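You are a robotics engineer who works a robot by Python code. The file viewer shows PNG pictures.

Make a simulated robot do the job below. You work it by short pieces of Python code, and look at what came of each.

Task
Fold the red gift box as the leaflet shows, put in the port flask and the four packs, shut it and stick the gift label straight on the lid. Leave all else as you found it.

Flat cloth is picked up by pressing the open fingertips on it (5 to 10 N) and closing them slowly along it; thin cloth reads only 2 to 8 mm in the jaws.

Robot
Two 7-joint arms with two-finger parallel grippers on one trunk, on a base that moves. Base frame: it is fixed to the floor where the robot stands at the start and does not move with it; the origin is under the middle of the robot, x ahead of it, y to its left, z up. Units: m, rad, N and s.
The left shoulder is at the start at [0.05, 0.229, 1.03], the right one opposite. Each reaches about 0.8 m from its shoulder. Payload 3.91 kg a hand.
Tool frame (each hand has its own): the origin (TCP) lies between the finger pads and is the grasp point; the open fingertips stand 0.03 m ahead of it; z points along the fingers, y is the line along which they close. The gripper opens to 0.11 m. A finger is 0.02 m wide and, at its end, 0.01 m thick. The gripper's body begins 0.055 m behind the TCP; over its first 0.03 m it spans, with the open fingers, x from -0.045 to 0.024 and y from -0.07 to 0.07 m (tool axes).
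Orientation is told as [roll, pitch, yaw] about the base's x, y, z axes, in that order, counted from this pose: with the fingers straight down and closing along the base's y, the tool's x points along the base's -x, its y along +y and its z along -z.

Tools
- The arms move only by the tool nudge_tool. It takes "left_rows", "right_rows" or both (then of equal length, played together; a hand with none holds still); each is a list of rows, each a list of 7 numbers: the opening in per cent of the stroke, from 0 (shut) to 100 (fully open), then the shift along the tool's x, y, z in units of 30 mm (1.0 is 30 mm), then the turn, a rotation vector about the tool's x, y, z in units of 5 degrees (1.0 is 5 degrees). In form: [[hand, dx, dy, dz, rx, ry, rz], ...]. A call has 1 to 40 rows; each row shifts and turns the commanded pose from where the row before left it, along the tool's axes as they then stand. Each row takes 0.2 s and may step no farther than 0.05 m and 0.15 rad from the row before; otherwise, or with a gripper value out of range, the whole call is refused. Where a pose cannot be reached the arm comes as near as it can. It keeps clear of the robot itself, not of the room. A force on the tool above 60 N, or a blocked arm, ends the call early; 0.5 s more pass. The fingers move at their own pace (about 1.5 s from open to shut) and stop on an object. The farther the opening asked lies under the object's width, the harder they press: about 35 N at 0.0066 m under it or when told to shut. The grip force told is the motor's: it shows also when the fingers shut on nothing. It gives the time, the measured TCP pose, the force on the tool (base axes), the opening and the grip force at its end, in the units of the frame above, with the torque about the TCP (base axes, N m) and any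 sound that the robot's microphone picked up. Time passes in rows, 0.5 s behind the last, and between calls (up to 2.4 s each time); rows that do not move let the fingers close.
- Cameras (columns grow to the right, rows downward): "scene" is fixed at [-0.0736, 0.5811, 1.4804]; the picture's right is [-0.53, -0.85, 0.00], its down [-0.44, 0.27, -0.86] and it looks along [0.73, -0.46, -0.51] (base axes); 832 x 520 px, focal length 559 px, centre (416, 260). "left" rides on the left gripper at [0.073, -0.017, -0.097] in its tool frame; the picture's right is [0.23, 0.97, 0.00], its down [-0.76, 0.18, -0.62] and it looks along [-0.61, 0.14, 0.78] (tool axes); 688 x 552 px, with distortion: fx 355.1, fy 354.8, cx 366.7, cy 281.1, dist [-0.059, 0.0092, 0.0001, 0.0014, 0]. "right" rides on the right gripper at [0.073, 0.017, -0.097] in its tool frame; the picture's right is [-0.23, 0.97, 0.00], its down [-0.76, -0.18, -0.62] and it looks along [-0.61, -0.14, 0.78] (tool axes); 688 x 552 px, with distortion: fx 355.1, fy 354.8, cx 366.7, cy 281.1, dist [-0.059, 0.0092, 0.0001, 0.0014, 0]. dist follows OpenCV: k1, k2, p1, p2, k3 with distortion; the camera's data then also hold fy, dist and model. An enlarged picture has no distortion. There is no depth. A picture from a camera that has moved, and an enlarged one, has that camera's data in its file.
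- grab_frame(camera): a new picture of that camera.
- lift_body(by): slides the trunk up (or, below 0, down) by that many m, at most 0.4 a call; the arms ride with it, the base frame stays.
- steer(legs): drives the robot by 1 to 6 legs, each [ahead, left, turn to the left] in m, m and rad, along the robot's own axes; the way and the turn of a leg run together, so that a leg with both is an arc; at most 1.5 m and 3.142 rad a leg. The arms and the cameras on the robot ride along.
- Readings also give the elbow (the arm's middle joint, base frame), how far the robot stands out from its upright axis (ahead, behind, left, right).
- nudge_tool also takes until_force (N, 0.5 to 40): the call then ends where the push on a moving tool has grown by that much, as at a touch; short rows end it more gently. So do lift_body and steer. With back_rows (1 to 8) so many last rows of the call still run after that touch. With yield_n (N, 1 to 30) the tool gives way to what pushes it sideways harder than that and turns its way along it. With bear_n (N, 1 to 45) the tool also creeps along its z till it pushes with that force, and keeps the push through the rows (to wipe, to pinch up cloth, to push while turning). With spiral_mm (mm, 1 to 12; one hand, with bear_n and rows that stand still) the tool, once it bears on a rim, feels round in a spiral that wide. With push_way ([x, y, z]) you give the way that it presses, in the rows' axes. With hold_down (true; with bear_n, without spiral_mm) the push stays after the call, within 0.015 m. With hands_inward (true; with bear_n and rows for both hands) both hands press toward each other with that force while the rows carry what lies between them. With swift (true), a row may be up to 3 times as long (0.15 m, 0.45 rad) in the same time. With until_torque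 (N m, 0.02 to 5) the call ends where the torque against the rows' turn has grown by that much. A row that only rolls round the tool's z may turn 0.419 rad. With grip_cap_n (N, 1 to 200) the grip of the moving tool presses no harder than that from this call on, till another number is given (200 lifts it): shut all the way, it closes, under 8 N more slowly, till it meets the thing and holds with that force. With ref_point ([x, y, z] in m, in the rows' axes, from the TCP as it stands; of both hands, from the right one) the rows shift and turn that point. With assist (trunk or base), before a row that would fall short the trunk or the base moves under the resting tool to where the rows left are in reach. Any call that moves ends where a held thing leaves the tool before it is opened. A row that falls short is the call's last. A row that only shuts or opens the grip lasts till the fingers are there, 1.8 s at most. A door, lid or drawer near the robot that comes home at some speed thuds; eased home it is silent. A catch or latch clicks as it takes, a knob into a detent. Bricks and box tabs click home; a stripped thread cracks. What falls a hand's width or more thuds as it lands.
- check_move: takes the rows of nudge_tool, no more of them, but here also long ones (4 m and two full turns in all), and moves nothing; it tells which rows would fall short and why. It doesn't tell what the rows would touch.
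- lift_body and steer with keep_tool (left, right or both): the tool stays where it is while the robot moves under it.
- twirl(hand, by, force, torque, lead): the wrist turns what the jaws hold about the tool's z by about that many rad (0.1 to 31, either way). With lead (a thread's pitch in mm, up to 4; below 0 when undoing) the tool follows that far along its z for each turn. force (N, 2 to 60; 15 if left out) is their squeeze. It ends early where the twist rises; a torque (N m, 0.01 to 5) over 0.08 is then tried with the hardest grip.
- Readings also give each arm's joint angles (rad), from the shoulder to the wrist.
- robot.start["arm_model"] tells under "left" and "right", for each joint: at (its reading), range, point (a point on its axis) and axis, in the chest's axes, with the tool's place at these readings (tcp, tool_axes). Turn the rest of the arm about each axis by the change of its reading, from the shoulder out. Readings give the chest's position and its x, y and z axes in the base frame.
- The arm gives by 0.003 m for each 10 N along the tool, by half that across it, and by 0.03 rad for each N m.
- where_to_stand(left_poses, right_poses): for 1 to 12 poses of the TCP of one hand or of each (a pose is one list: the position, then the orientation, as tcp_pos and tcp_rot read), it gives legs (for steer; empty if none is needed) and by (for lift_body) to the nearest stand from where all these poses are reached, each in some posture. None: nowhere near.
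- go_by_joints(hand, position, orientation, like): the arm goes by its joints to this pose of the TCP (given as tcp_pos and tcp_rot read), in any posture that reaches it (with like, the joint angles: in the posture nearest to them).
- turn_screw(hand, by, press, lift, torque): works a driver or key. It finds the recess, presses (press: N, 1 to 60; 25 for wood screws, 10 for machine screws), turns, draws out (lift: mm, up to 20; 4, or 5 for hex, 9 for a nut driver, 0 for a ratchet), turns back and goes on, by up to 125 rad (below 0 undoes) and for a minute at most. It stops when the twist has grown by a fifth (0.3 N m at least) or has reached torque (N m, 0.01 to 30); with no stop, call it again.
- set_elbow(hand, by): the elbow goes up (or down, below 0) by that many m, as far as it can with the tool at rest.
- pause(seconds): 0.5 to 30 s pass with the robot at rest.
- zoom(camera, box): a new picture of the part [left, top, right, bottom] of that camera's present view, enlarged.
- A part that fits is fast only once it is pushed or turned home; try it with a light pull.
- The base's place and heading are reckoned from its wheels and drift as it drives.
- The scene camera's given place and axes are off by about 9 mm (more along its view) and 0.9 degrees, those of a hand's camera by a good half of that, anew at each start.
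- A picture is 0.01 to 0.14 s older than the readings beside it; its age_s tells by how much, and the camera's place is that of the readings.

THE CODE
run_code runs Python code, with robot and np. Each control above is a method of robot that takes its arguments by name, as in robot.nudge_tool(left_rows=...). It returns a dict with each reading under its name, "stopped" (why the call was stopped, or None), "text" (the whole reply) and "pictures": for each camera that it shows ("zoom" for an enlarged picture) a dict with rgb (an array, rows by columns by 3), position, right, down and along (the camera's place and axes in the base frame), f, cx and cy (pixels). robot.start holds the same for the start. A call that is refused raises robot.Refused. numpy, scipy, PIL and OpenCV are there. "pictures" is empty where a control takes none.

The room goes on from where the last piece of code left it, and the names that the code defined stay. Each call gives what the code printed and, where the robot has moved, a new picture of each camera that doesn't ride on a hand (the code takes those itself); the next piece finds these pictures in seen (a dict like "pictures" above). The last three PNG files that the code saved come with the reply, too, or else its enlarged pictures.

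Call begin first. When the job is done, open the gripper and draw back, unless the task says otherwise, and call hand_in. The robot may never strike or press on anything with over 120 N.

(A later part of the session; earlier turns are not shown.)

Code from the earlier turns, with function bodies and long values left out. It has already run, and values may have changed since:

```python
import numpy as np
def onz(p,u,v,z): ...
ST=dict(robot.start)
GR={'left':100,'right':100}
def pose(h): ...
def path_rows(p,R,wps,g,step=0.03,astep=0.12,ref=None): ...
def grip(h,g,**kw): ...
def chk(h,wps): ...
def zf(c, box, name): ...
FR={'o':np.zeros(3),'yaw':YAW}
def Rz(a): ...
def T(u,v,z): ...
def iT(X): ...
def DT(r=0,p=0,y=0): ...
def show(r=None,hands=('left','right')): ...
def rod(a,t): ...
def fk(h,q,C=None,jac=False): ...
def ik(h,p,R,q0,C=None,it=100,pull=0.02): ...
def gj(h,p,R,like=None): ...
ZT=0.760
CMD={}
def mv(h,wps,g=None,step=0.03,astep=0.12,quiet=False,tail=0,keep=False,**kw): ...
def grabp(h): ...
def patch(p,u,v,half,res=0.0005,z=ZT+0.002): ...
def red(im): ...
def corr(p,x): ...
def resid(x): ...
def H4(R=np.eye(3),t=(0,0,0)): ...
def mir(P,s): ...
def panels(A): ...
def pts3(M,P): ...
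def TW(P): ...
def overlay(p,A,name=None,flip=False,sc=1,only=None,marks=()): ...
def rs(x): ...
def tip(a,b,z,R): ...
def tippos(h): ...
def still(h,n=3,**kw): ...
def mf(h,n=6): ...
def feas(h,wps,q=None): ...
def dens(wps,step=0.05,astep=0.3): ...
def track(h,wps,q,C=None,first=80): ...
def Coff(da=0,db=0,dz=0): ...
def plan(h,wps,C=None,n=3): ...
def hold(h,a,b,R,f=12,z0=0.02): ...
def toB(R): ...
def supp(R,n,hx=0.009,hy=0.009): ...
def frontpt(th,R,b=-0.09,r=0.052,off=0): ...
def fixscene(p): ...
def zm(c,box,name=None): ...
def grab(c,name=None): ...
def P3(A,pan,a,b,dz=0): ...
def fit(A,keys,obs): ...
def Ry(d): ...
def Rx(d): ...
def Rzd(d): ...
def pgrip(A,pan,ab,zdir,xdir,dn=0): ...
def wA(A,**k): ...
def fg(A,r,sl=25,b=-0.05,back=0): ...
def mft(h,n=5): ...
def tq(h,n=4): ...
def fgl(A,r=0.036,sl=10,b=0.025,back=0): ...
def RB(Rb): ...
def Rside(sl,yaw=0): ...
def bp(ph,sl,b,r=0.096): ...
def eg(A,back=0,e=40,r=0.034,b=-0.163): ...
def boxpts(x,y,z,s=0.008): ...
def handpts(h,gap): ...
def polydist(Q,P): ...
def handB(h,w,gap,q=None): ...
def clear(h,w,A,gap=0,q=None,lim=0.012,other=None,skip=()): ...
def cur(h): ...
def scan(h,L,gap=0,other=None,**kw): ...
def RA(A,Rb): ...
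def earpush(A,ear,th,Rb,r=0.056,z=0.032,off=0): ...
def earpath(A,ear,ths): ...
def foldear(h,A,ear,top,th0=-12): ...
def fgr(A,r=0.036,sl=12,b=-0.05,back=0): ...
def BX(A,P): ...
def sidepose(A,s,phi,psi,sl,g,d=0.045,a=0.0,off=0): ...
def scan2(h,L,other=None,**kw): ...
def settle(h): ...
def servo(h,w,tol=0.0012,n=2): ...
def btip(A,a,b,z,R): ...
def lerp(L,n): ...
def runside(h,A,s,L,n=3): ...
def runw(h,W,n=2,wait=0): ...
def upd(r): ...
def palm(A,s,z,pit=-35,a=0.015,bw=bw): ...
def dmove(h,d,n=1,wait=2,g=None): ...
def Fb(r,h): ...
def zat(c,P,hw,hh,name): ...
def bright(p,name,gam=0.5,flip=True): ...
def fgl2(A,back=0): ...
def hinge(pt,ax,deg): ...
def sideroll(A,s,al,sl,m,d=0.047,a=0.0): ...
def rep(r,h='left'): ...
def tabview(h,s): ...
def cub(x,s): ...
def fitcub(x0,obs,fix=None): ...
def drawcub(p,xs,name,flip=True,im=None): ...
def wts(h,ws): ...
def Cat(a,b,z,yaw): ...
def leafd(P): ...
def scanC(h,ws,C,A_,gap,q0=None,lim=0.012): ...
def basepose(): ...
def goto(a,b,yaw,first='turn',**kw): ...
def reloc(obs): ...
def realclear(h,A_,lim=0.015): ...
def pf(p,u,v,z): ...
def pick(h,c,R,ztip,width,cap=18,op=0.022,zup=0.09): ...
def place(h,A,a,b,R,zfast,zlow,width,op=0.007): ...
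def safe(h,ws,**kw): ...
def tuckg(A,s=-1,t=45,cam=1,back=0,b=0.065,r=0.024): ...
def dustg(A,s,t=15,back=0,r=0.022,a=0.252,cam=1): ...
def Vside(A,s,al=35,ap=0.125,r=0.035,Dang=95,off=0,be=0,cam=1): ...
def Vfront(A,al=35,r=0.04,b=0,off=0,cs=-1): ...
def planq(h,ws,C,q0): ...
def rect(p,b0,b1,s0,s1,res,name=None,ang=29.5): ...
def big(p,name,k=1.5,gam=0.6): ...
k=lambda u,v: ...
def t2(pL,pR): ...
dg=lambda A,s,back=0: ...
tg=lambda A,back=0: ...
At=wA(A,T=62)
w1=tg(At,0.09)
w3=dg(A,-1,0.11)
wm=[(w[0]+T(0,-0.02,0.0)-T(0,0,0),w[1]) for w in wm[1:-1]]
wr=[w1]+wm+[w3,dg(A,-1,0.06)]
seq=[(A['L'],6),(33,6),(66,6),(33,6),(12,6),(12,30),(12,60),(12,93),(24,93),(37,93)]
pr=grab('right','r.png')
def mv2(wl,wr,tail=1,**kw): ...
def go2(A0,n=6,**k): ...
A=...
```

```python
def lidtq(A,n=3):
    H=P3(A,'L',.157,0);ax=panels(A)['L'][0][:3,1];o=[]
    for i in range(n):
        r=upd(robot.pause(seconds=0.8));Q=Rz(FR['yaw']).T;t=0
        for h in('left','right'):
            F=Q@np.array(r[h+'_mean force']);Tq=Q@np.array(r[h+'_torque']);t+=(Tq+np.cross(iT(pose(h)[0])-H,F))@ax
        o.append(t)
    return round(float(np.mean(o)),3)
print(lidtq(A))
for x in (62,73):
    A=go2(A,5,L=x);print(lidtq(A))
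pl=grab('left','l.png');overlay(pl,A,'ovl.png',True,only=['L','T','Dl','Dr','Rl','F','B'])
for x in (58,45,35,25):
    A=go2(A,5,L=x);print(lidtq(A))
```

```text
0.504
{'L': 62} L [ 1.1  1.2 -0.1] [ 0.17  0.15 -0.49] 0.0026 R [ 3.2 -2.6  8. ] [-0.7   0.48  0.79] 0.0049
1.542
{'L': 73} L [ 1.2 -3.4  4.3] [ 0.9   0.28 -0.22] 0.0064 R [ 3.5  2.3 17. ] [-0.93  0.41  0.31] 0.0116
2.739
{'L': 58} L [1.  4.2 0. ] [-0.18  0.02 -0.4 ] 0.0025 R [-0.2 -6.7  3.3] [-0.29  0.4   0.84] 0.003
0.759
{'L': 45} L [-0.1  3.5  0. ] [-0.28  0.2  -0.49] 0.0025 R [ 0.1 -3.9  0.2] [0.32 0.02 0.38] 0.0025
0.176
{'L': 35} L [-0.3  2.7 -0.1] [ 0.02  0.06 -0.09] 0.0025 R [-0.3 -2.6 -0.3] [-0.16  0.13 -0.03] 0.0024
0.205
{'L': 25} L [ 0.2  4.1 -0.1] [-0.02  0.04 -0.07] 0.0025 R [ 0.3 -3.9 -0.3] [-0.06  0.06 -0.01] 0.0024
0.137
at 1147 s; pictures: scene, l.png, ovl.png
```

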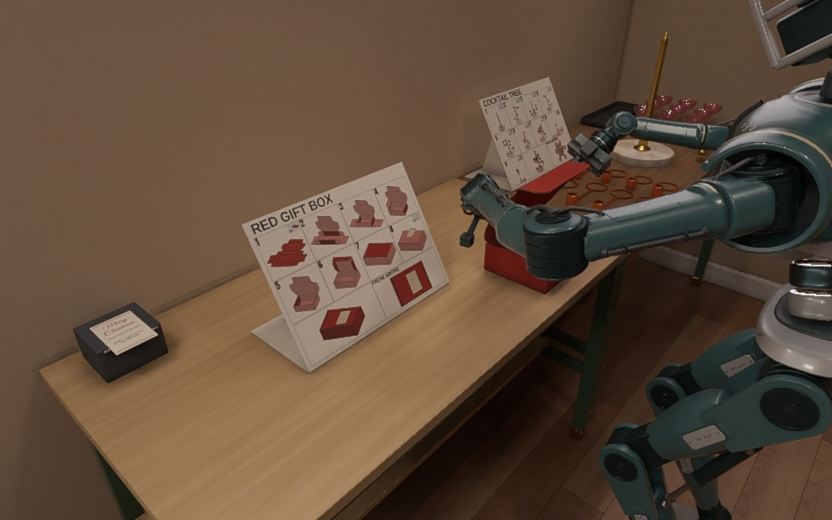

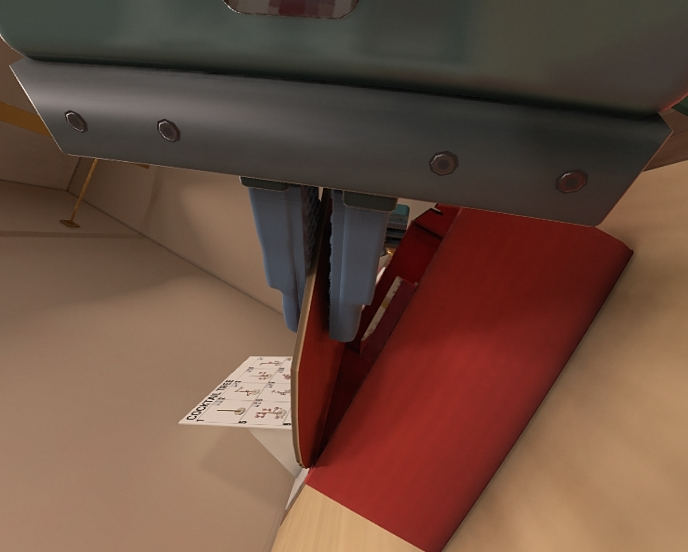

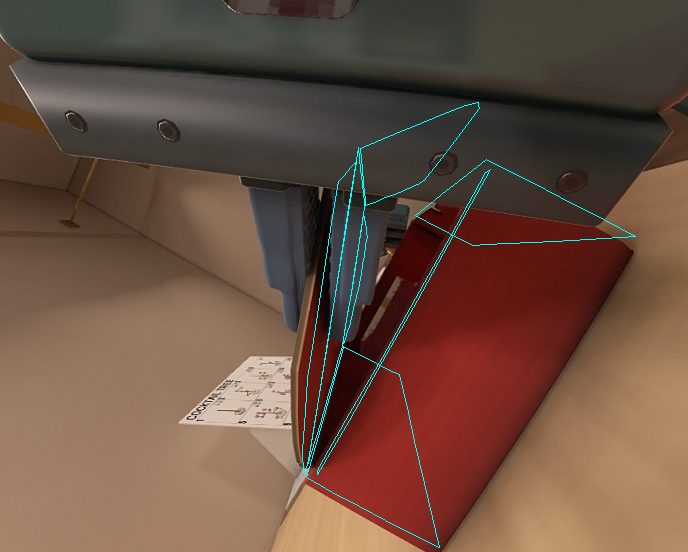

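```python
pl=grab('left','l.png');pr=grab('right','r.png')
overlay(pl,A,'ovl.png',True,only=['L','T','Dl','Dr','Rl','Rr','F','B','Sl'],sc=1.3);overlay(pr,A,'ovr.png',True,only=['L','T','Dl','Dr','Rl','Rr','F','B','Sr'],sc=1.3)
zz=zat('right',P3(A,'L',.16,-.12),50,40,'z.png');big(zz,'z.png',1,0.5)
```

```text
at 1147 s; pictures: ovl.png, ovr.png, z.png
```

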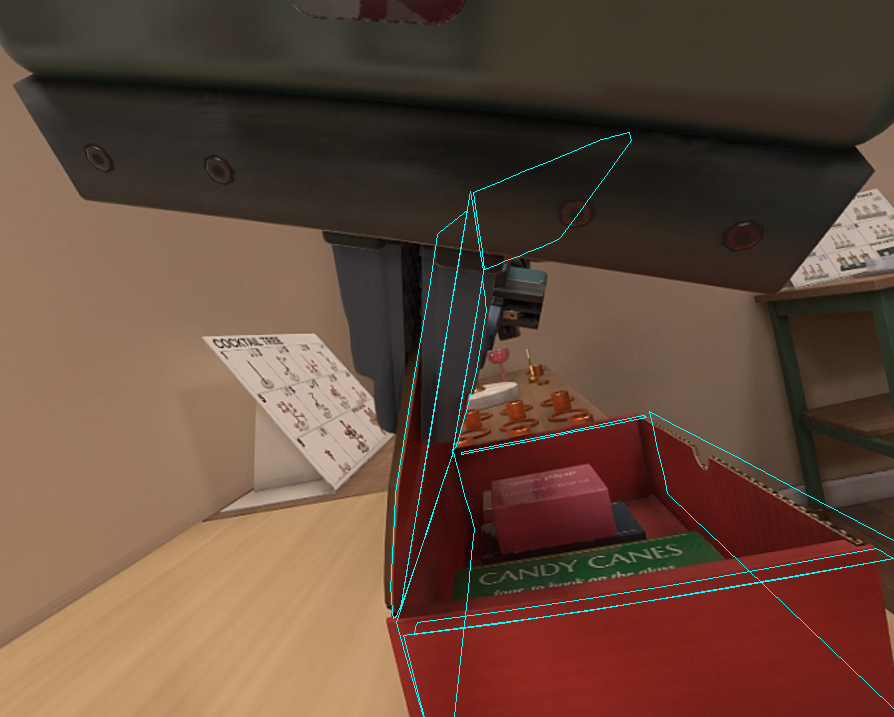

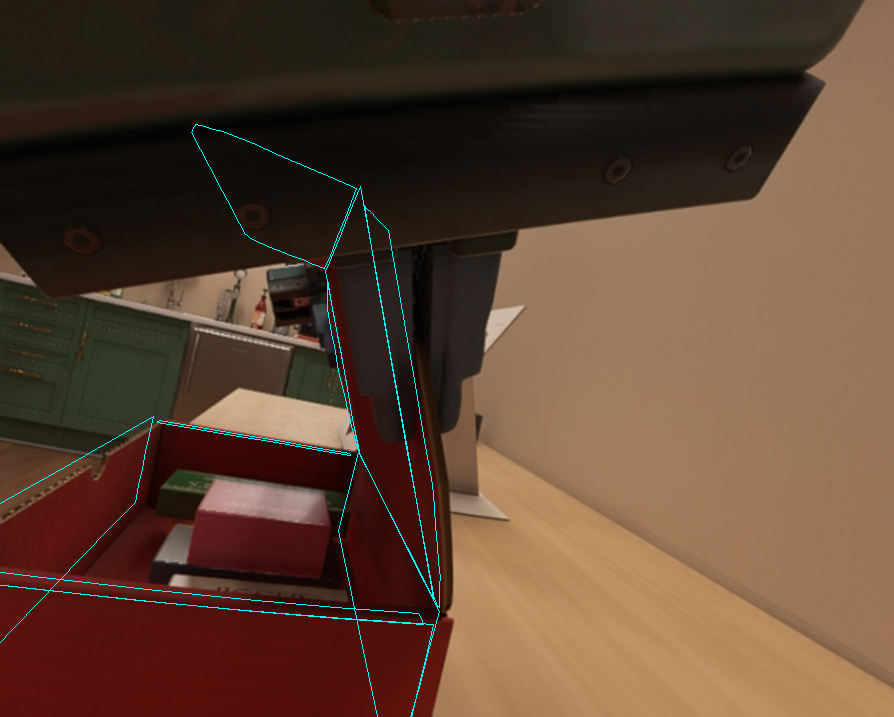

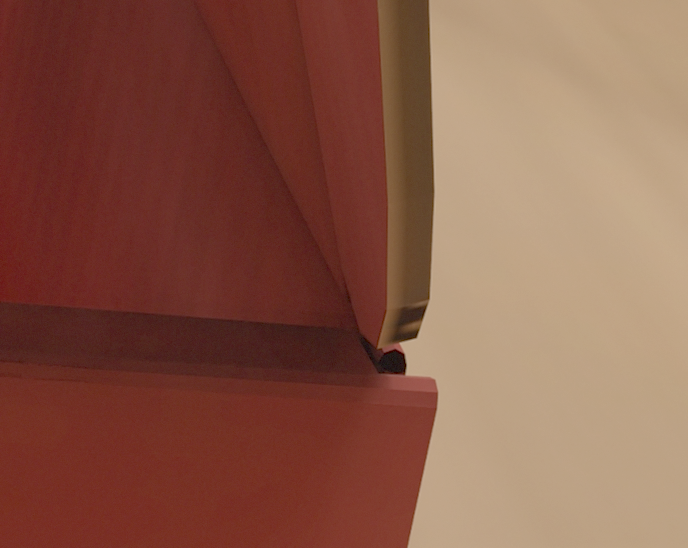

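```python
A=go2(A,5,L=14);print(lidtq(A))
GR['left']=GR['right']=32
r=upd(robot.nudge_tool(left_rows=[[32,0,0,0,0,0,0]],right_rows=[[32,0,0,0,0,0,0]]))
print(mft('left'),mft('right'))
r=mv2([dg(A,1,b_) for b_ in (0.02,0.04,0.06,0.08)],[dg(A,-1,b_) for b_ in (0.02,0.04,0.06,0.08)],tail=3)
pl=grab('left','l.png');pr=grab('right','r.png')
overlay(pl,A,'ovl.png',True,only=['L','T','Dl','Dr','Rl','Rr','F','B','Sl'],sc=1.5);overlay(pr,A,'ovr.png',True,only=['L','T','Dl','Dr','Rl','Rr','F','B','Sr'],sc=1.5)
```

```text
{'L': 14} L [-0.3  2.6  0.1] [0.09 0.05 0.  ] 0.0025 R [ 0.2 -2.6  0.1] [-0.02 -0.02  0.01] 0.0024
0.059
(array([-0.2, -0.2,  0.1]), array([ 0.01,  0.01, -0.03])) (array([0. , 0.1, 0.1]), array([ 0.03, -0.01, -0.01]))
at 1157 s; pictures: scene, r.png, ovl.png, ovr.png
```

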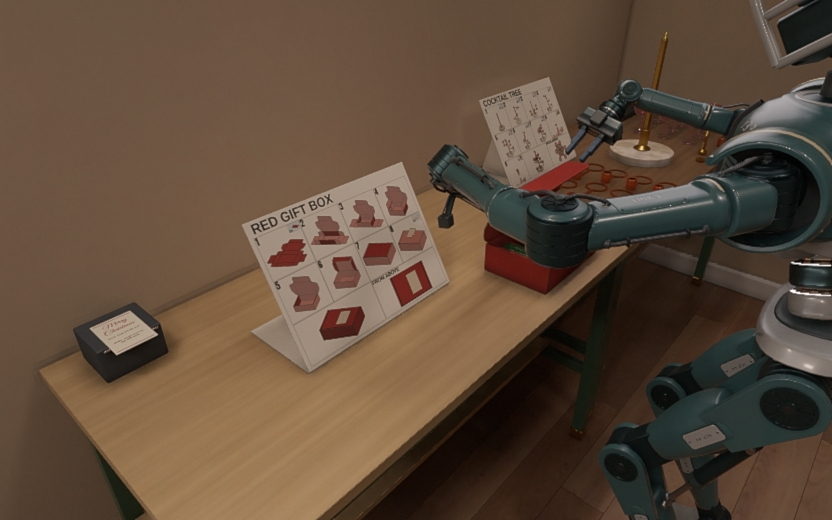

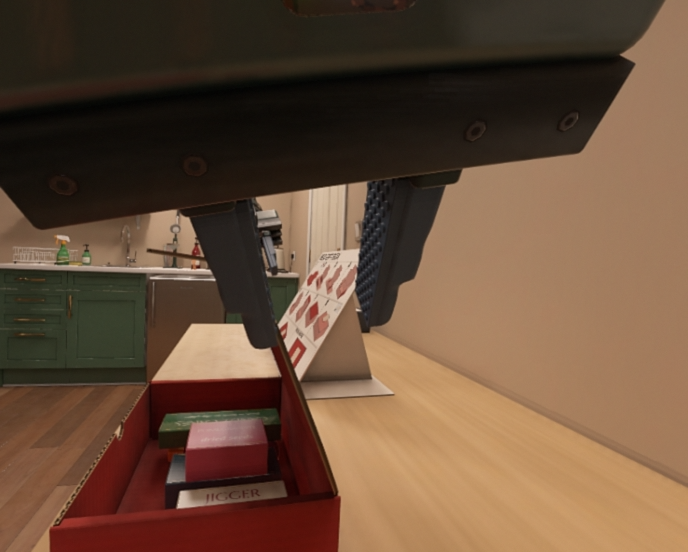

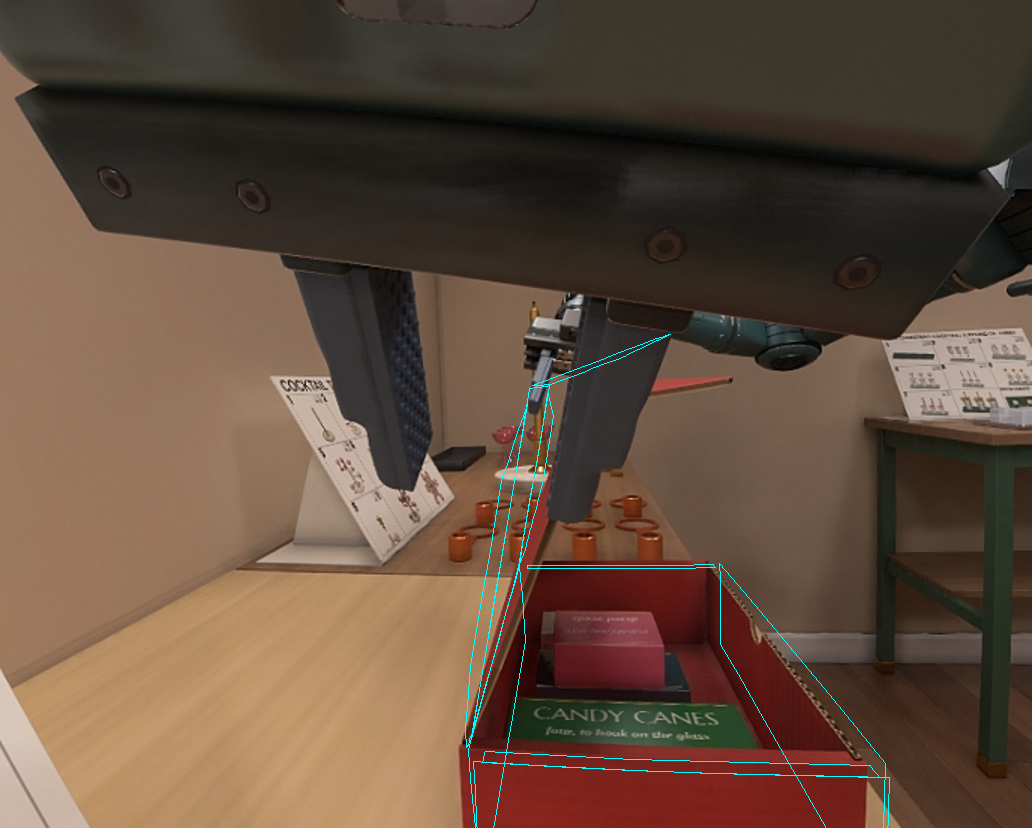

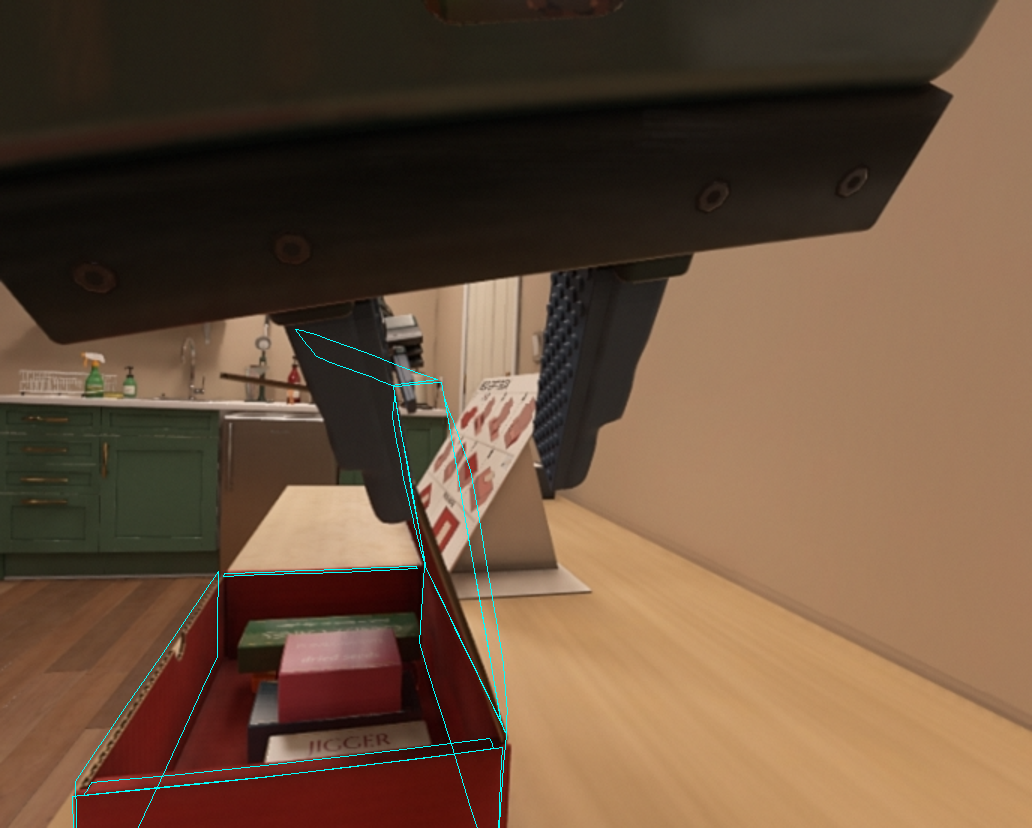

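```python
A=wA(A,L=29,a=A['a']+0.002)
wl=[tip(0.04,0.26,0.24,DT(0,-50,-75)),tip(-0.04,0.245,0.19,DT(0,-62,-60))]
wr=[tip(0.04,-0.29,0.24,DT(0,-50,75)),tip(-0.04,-0.272,0.19,DT(0,-62,60))]
scan('left',[(w,A) for w in dens([pose('left')]+wl)],gap=0.11);scan('right',[(w,A) for w in dens([pose('right')]+wr)],gap=0.11)
safe('left',wl[:1],quiet=True);safe('left',wl[1:],g=100,quiet=True);safe('right',wr[:1],quiet=True);safe('right',wr[1:],g=100,tail=6)
zl=zf('left',(190,200,590,552),'zl.png');zr=zf('right',(70,200,470,552),'zr.png')
big(zl,'zl2.png');big(zr,'zr2.png')
```

```text
e0.000 m0.74 [0.073 0.189 0.212] []
  e0.000 m0.75 [0.057 0.225 0.226] []
  e0.000 m0.73 [0.04 0.26 0.24] []
  e0.000 m0.69 [0.013 0.255 0.223] []
  e0.000 m0.59 [-0.013  0.25   0.207] []
  e0.000 m0.36 [-0.04   0.245  0.19 ] []
  e0.000 m0.77 [ 0.074 -0.216  0.208] []
  e0.000 m0.71 [ 0.057 -0.253  0.224] []
  e0.000 m0.66 [ 0.04 -0.29  0.24] []
  e0.000 m0.80 [ 0.013 -0.284  0.223] []
  e0.000 m0.63 [-0.013 -0.278  0.207] []
  e0.000 m0.45 [-0.04  -0.272  0.19 ] []
every row is in reach
every row is in reach
every row is in reach
every row is in reach
t 1161.9 stopped: None
  right p [-0.0516 -0.2971  0.2044] rpy [ -0.6 -61.8  60.5] F [-0.2  0.2  0.1] T [ 0.02 -0.02  0.01] gap 0.1098 gf 0.1
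at 1162 s; pictures: scene, zr.png, zl2.png, zr2.png
```

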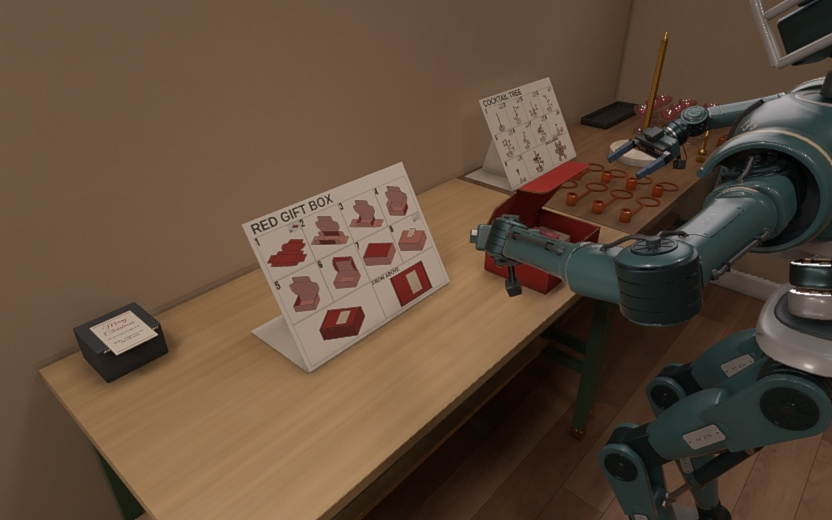

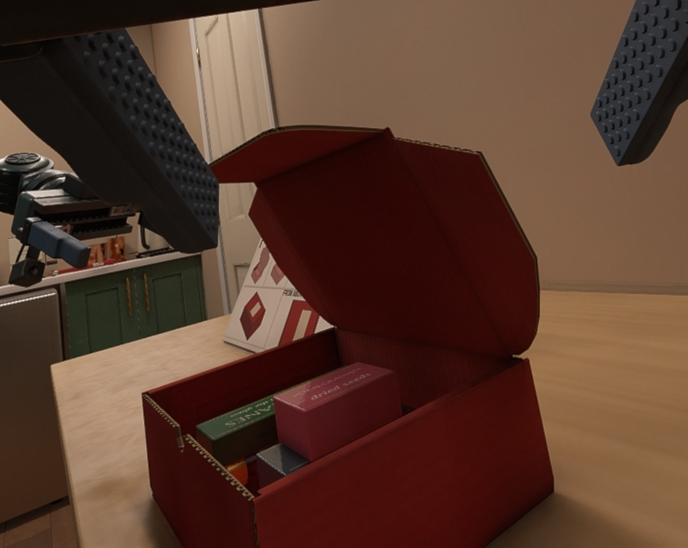

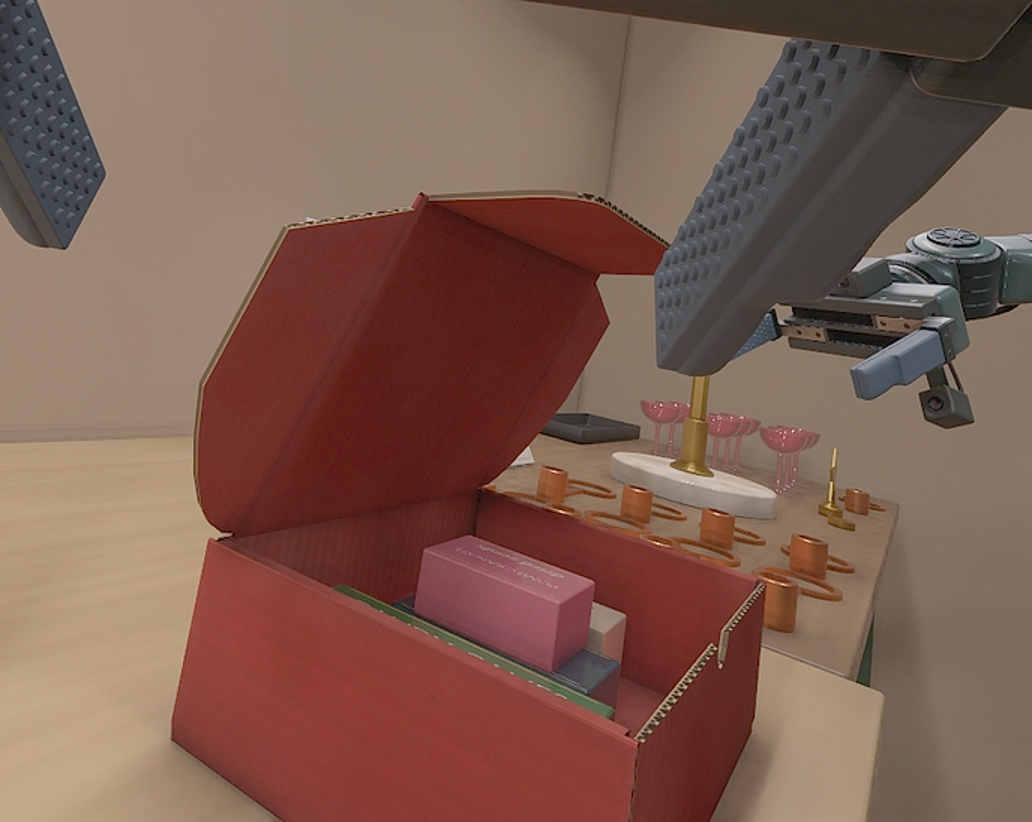

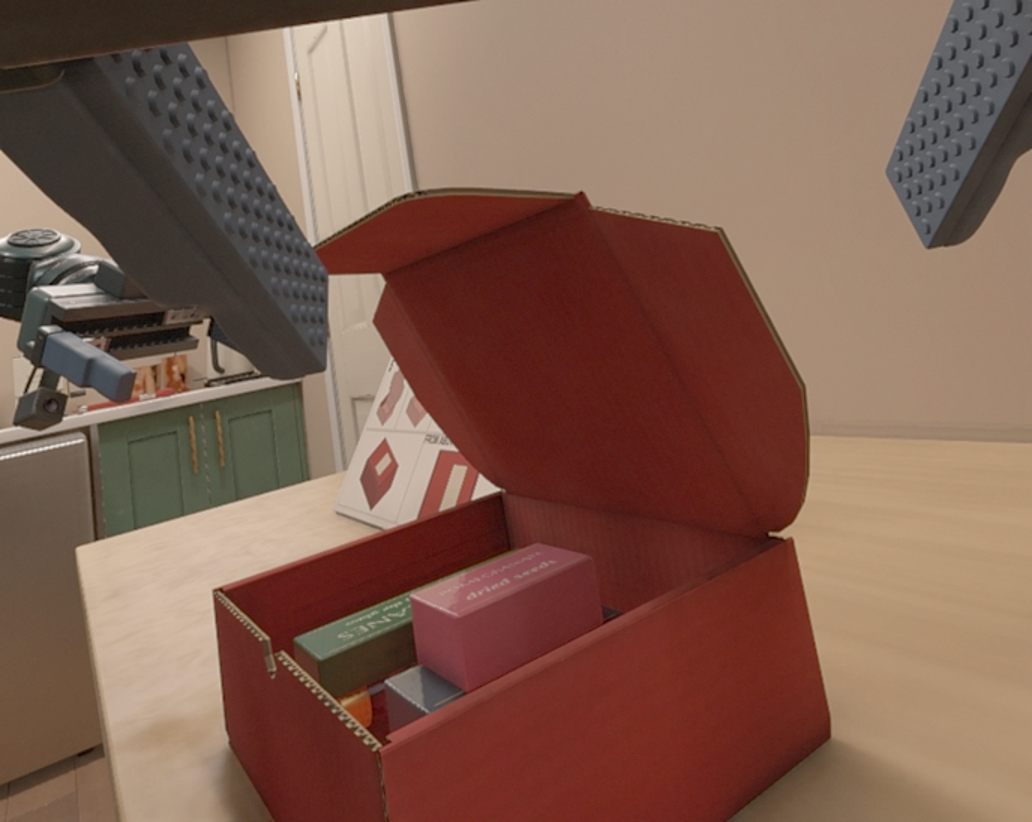

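```python
oL=[('L',(.32,.117),(421,195)),('L',(.32,-.117),(598,276)),('Dl',(.291,.18),(286,228)),('Dl',(.228,.18),(201,386)),('Dr',(.291,-.18),(609,322)),('T',(.382,.106),(585,196)),('L',(.157,.117),(232,536)),('L',(.157,-.117),(481,488))]
oR=[('L',(.32,-.117),(582,194)),('L',(.32,.117),(385,276)),('Dr',(.291,-.18),(721,230)),('Dr',(.228,-.18),(804,389)),('Dl',(.291,.18),(374,320)),('T',(.382,-.106),(412,193)),('L',(.157,-.117),(770,536)),('L',(.157,.117),(503,490))]
obs=[(zl,True,a_,b_,k(*c_)) for a_,b_,c_ in oL]+[(zr,True,a_,b_,k(*c_)) for a_,b_,c_ in oR]
A=fit(A,['a','b','z','yaw','L','T','Dl','Dr'],obs)
for n,pL,pR in [('Ltl',(421,195),(385,276)),('Ltr',(598,276),(582,194)),('hl',(232,536),(503,490)),('hr',(481,488),(770,536)),('Fl',(640,739),(218,594)),('Fr',(762,585),(378,748))]:
    print(n,*t2(pL,pR))
print(np.round(P3(A,'L',.157,.117),4),np.round(P3(A,'L',.157,-.117),4),np.round(P3(A,'F',-.157,.125),4),np.round(P3(A,'F',-.157,-.125),4))
for p,px in[(zl,(172,739)),(zl,(751,729)),(zr,(831,737)),(zr,(230,743))]:
    u,v=k(*px);print(np.round(iT(onz(p,687-u,547-v,ZT)),4))
overlay(zl,A,'ovl.png',True,sc=1.5);overlay(zr,A,'ovr.png',True,sc=1.5)
```

```text
{'a': 0.0186, 'b': -0.0157, 'z': -0.0022, 'yaw': 0.9652, 'L': 24.2964, 'T': 61.2906, 'Dl': -1.3462, 'Dr': -0.6286} res [ 0. -0. -3.  2. -0. -0. -0.  0. -1.  1. -0.  2. -1. -1.  1. -1.  1. -2.
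  1.  1.  0. -1.  0.  1. -1. -1. -4. -2.  2.  0. -4. -1.]
Ltl [0.0434 0.1011 0.2245] [0.0008, 0.0008]
Ltr [ 0.0488 -0.1309  0.2246] [0.0019, 0.0019]
hl [0.1024 0.1061 0.0755] [0.0002, 0.0002]
hr [ 0.1083 -0.1334  0.0749] [0.0005, 0.0005]
Fl [-0.0635  0.1051  0.0732] [0.001, 0.001]
Fr [-0.0572 -0.1371  0.0724] [0.0012, 0.0012]
[0.1046 0.1028 0.0743] [ 0.1085 -0.1312  0.0743] [-0.069   0.1078  0.0738] [-0.0648 -0.1421  0.0738]
[0.1058 0.1136 0.    ]
[-0.0555 -0.1473  0.    ]
[ 0.1089 -0.1435  0.    ]
[-0.0649  0.1099  0.    ]
at 1162 s; pictures: ovl.png, ovr.png
```

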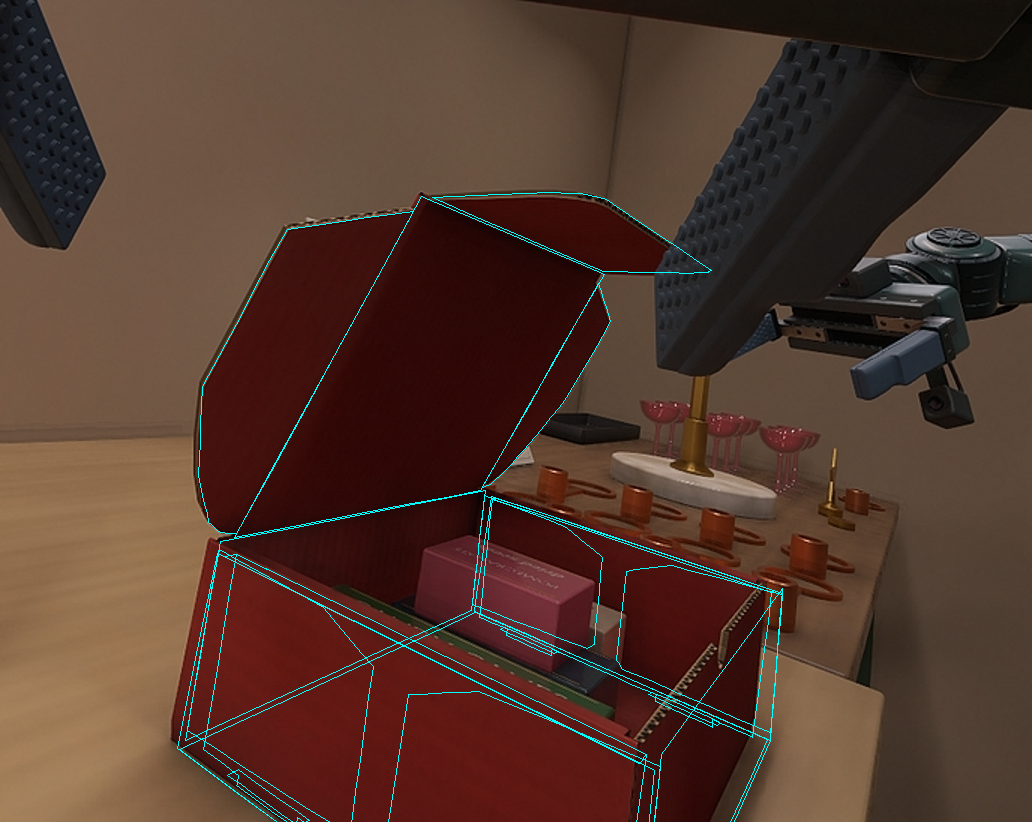

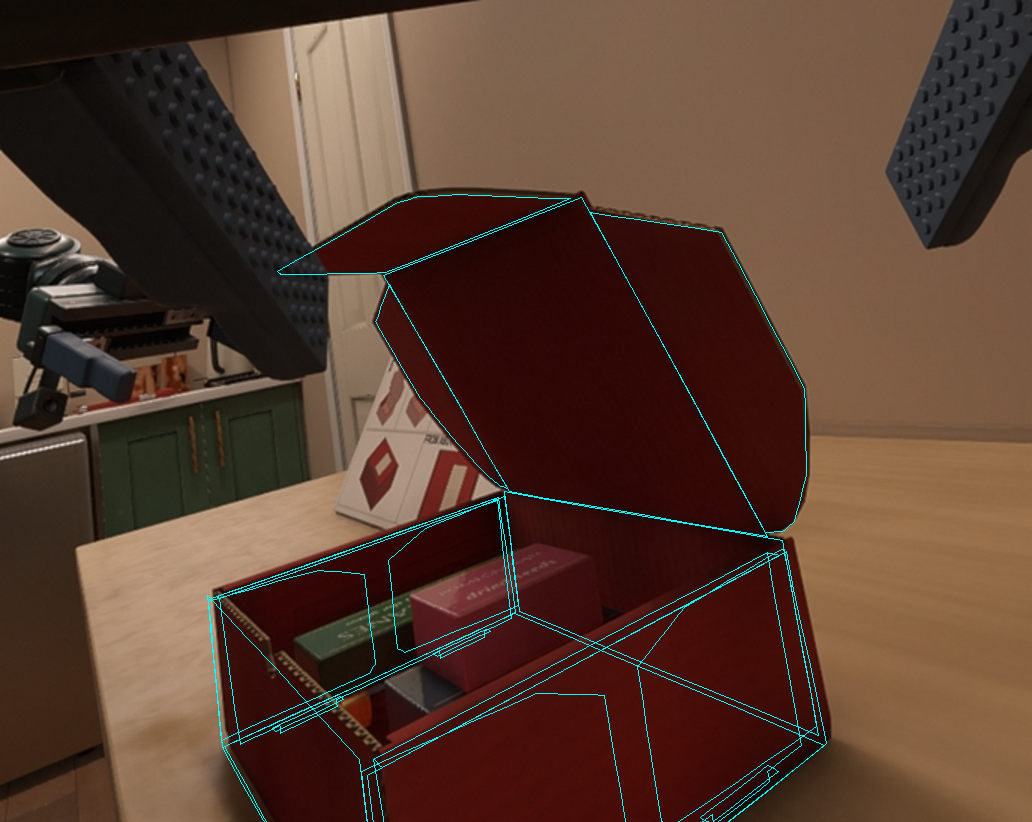

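```python
A=wA(A,F=95,yaw=1.2)
wl=[tip(0.02,0.27,0.23,DT(0,-50,-75)),dg(A,1,0.10),dg(A,1,0.06)]
wr=[tip(0.02,-0.30,0.23,DT(0,-50,75)),dg(A,-1,0.10),dg(A,-1,0.06)]
seq=[(24,0),(3,0),(3,30),(3,60),(3,97),(20,97),(38,97)]
chk('left',wl+[dg(wA(A,L=L_,Dl=x),1) for L_,x in seq]);chk('right',wr+[dg(wA(A,L=L_,Dr=x),-1) for L_,x in seq])
for L_,x in seq[3:]+[(42,97)]:
    B=wA(A,L=L_,Dl=x,Dr=x);print('  ',L_,x,clear('right',dg(B,-1),B,0.02,skip=[('finger','Dr'),('finger','L'),('body','Dr')],lim=0.025,other=handB('left',dg(B,1),0.02)))
scan('left',[(w,A) for w in dens([pose('left')]+wl)[:3]],gap=0.11)
mv('left',wl,g=28,quiet=True,tail=1);mv('right',wr,g=28,quiet=True,tail=2)
servo('left',wl[-1]);servo('right',wr[-1])
pl=grab('left','l.png');pr=grab('right','r.png')
overlay(pl,A,'ovl.png',True,only=['L','T','Dl','Dr']);overlay(pr,A,'ovr.png',True,only=['L','T','Dl','Dr'])
```

```text
every row is in reach
every row is in reach
   3 60 []
   3 97 ['body-T:10']
   20 97 ['body-T:10']
   38 97 ['body-T:10', 'cam-F:18']
   42 97 ['body-F:24', 'body-T:10', 'cam-F:15', 'cam-table:20']
  e0.000 m0.34 [-0.036  0.244  0.188] []
  e0.000 m0.54 [-0.008  0.257  0.209] []
  e0.000 m0.69 [0.02 0.27 0.23] []
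at 1171 s; pictures: scene, r.png, ovl.png, ovr.png
```

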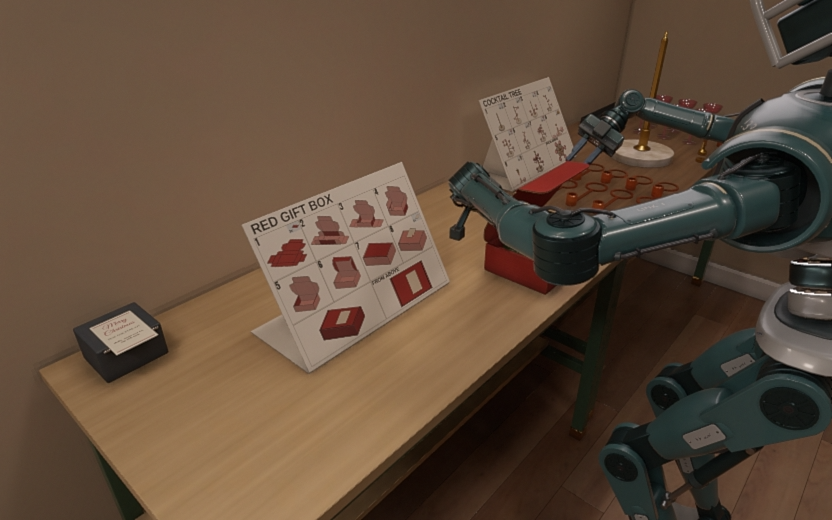

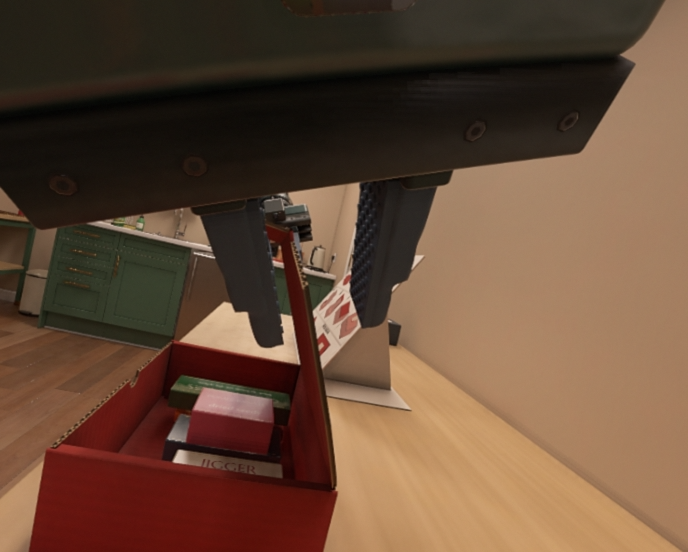

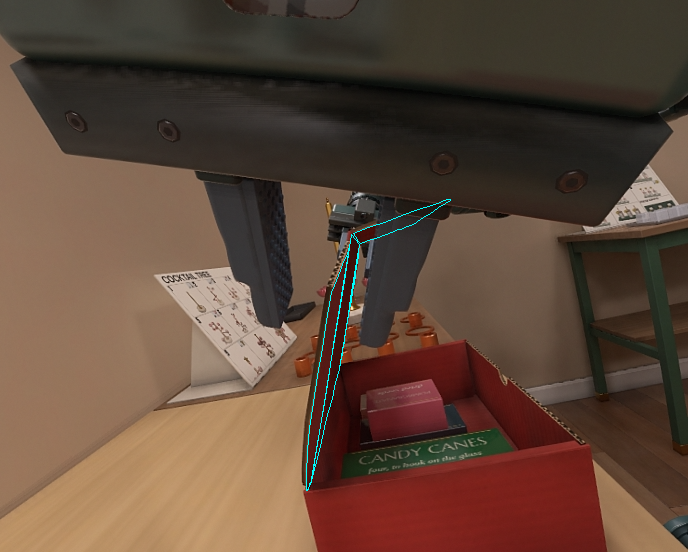

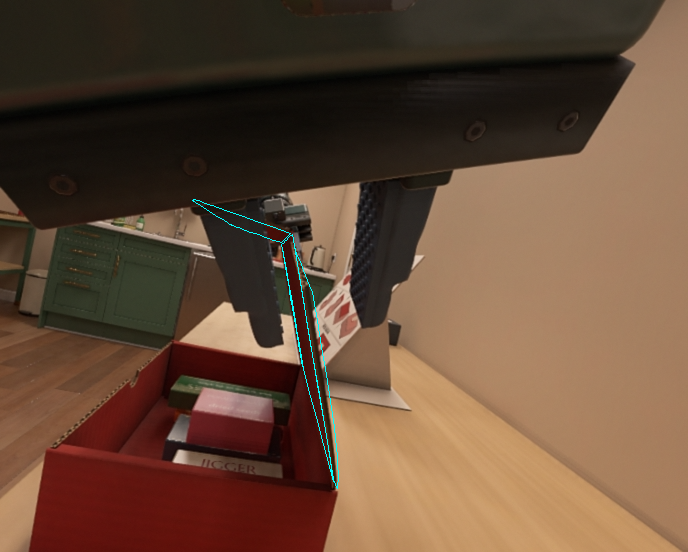

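```python
r=mv2([dg(A,1,b_) for b_ in (0.048,0.036,0.024,0.012,0)],[dg(A,-1,b_) for b_ in (0.048,0.036,0.024,0.012,0)],tail=2)
servo('left',dg(A,1));servo('right',dg(A,-1))
GR['left']=GR['right']=0
r=upd(robot.nudge_tool(left_rows=[[0,0,0,0,0,0,0]],right_rows=[[0,0,0,0,0,0,0]],grip_cap_n=22))
print(mft('left'),mft('right'),ST['left_finger_gap'],ST['right_finger_gap'])
def g2(n=6,lim=9,**k):
    global A
    A=go2(A,n,**k)
    F=max(np.linalg.norm(ST[h+'_mean force']) for h in('left','right'));G=max(ST[h+'_finger_gap'] for h in('left','right'))
    if F>lim or G>0.0036: raise Exception('force %.1f gap %.4f'%(F,G))
g2(7,L=3)
for x in (20,40,60): g2(7,Dl=x,Dr=x)
ps=zat('scene',(0.03,-0.01,0.15),80,60,'zs.png')
pl=grab('left','l.png');overlay(pl,A,'ovl.png',True,only=['L','T','Dl','Dr','Rl','B'])
```

```text
(array([-0.2, -0.2,  0.2]), array([-0.04,  0.01,  0.05])) (array([-0. , -0.3, -0.1]), array([-0.05,  0.01,  0.02])) 0.0024 0.0023
{'L': 3} L [0.3 0.8 3.8] [-0.07 -0.07  0.1 ] 0.0024 R [0.2 1.  2.6] [-0.02 -0.04  0.03] 0.0023
{'Dl': 20, 'Dr': 20} L [-0.1  2.2  4.5] [-0.2  -0.13 -0.1 ] 0.0024 R [-0.7 -0.2 -3.7] [0.02 0.07 0.17] 0.0023
{'Dl': 40, 'Dr': 40} L [2.3 0.6 4. ] [-0.11 -0.23 -0.03] 0.0024 R [ 0.7 -2.4 -1.1] [ 0.15 -0.23  0.07] 0.0023
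{'Dl': 60, 'Dr': 60} L [0.6 1.8 4.1] [-0.07 -0.27 -0.05] 0.0024 R [ 0.5 -3.1 -0.1] [ 0.   -0.06  0.  ] 0.0023
at 1193 s; pictures: scene, zs.png, l.png, ovl.png
```

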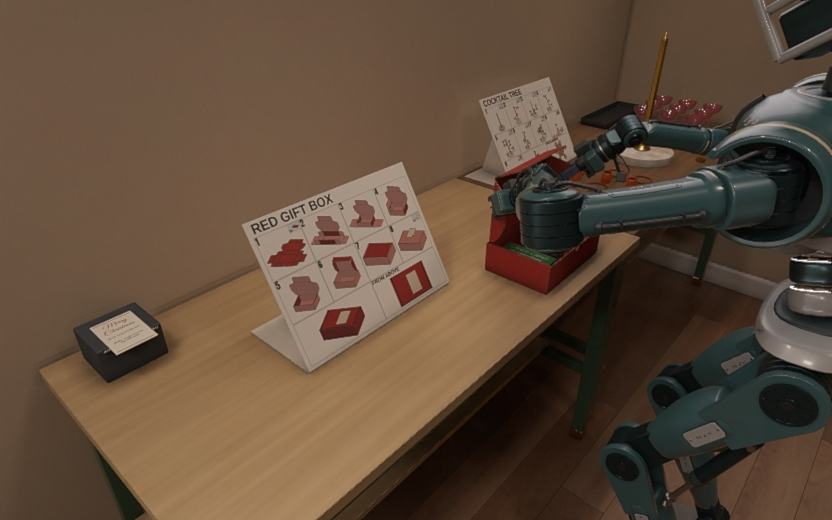

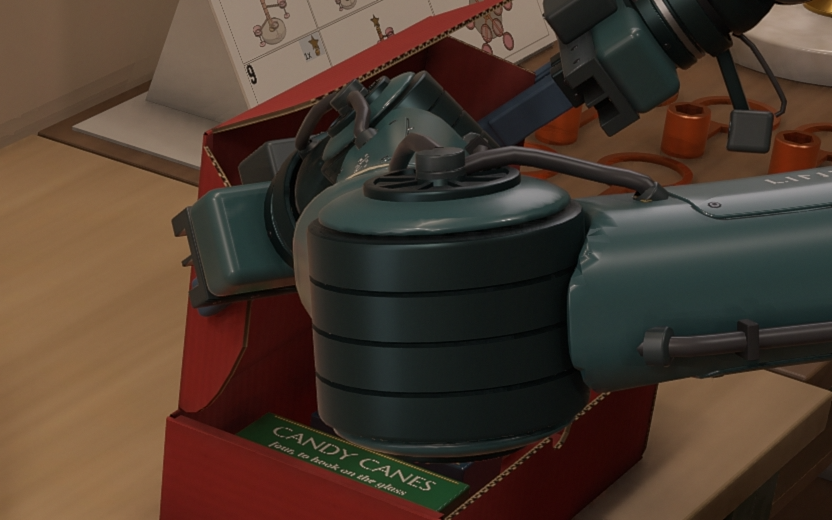

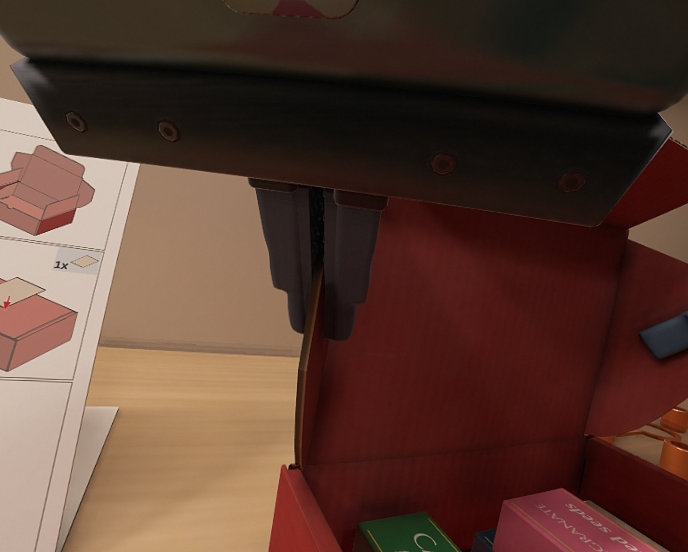

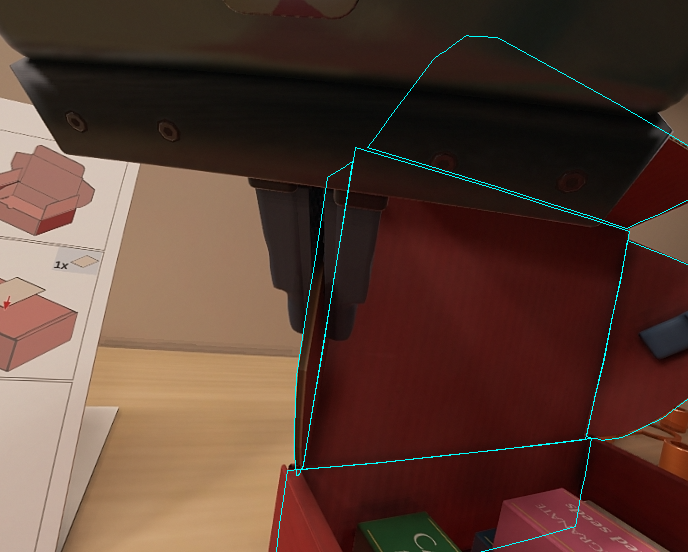

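```python
for x in (80,97): g2(7,Dl=x,Dr=x)
realclear('left',A);realclear('right',A)
pl=grab('left','l.png');pr=grab('right','r.png')
zl=zat('left',P3(A,'L',.165,.117),80,64,'z.png');big(zl,'zl2.png',1,0.5)
zr=zat('right',P3(A,'L',.165,-.117),80,64,'z.png');big(zr,'zr2.png',1,0.5)
overlay(pl,A,'ovl.png',True,only=['L','T','Dl','Dr','Rl','B'])
```

```text
{'Dl': 80, 'Dr': 80} L [1.1 1.2 2.9] [ 0.01 -0.23 -0.04] 0.0024 R [-0.3 -2.9 -0.5] [-0.12 -0.08 -0.07] 0.0023
{'Dl': 97, 'Dr': 97} L [2.5 2.  5.3] [ 0.12 -0.07 -0.04] 0.0024 R [-0.8 -1.2 -2.1] [-0.04 -0.4   0.02] 0.0023
['finger-Dl:-1', 'body-T:12'] elbow [-0.1651  0.3644  0.3357] fore-leaf 0.32
['finger-Dr:-1', 'body-T:12'] elbow [-0.2112 -0.3722  0.2084] fore-leaf 0.422
at 1199 s; pictures: scene, z.png, zr2.png, ovl.png
```

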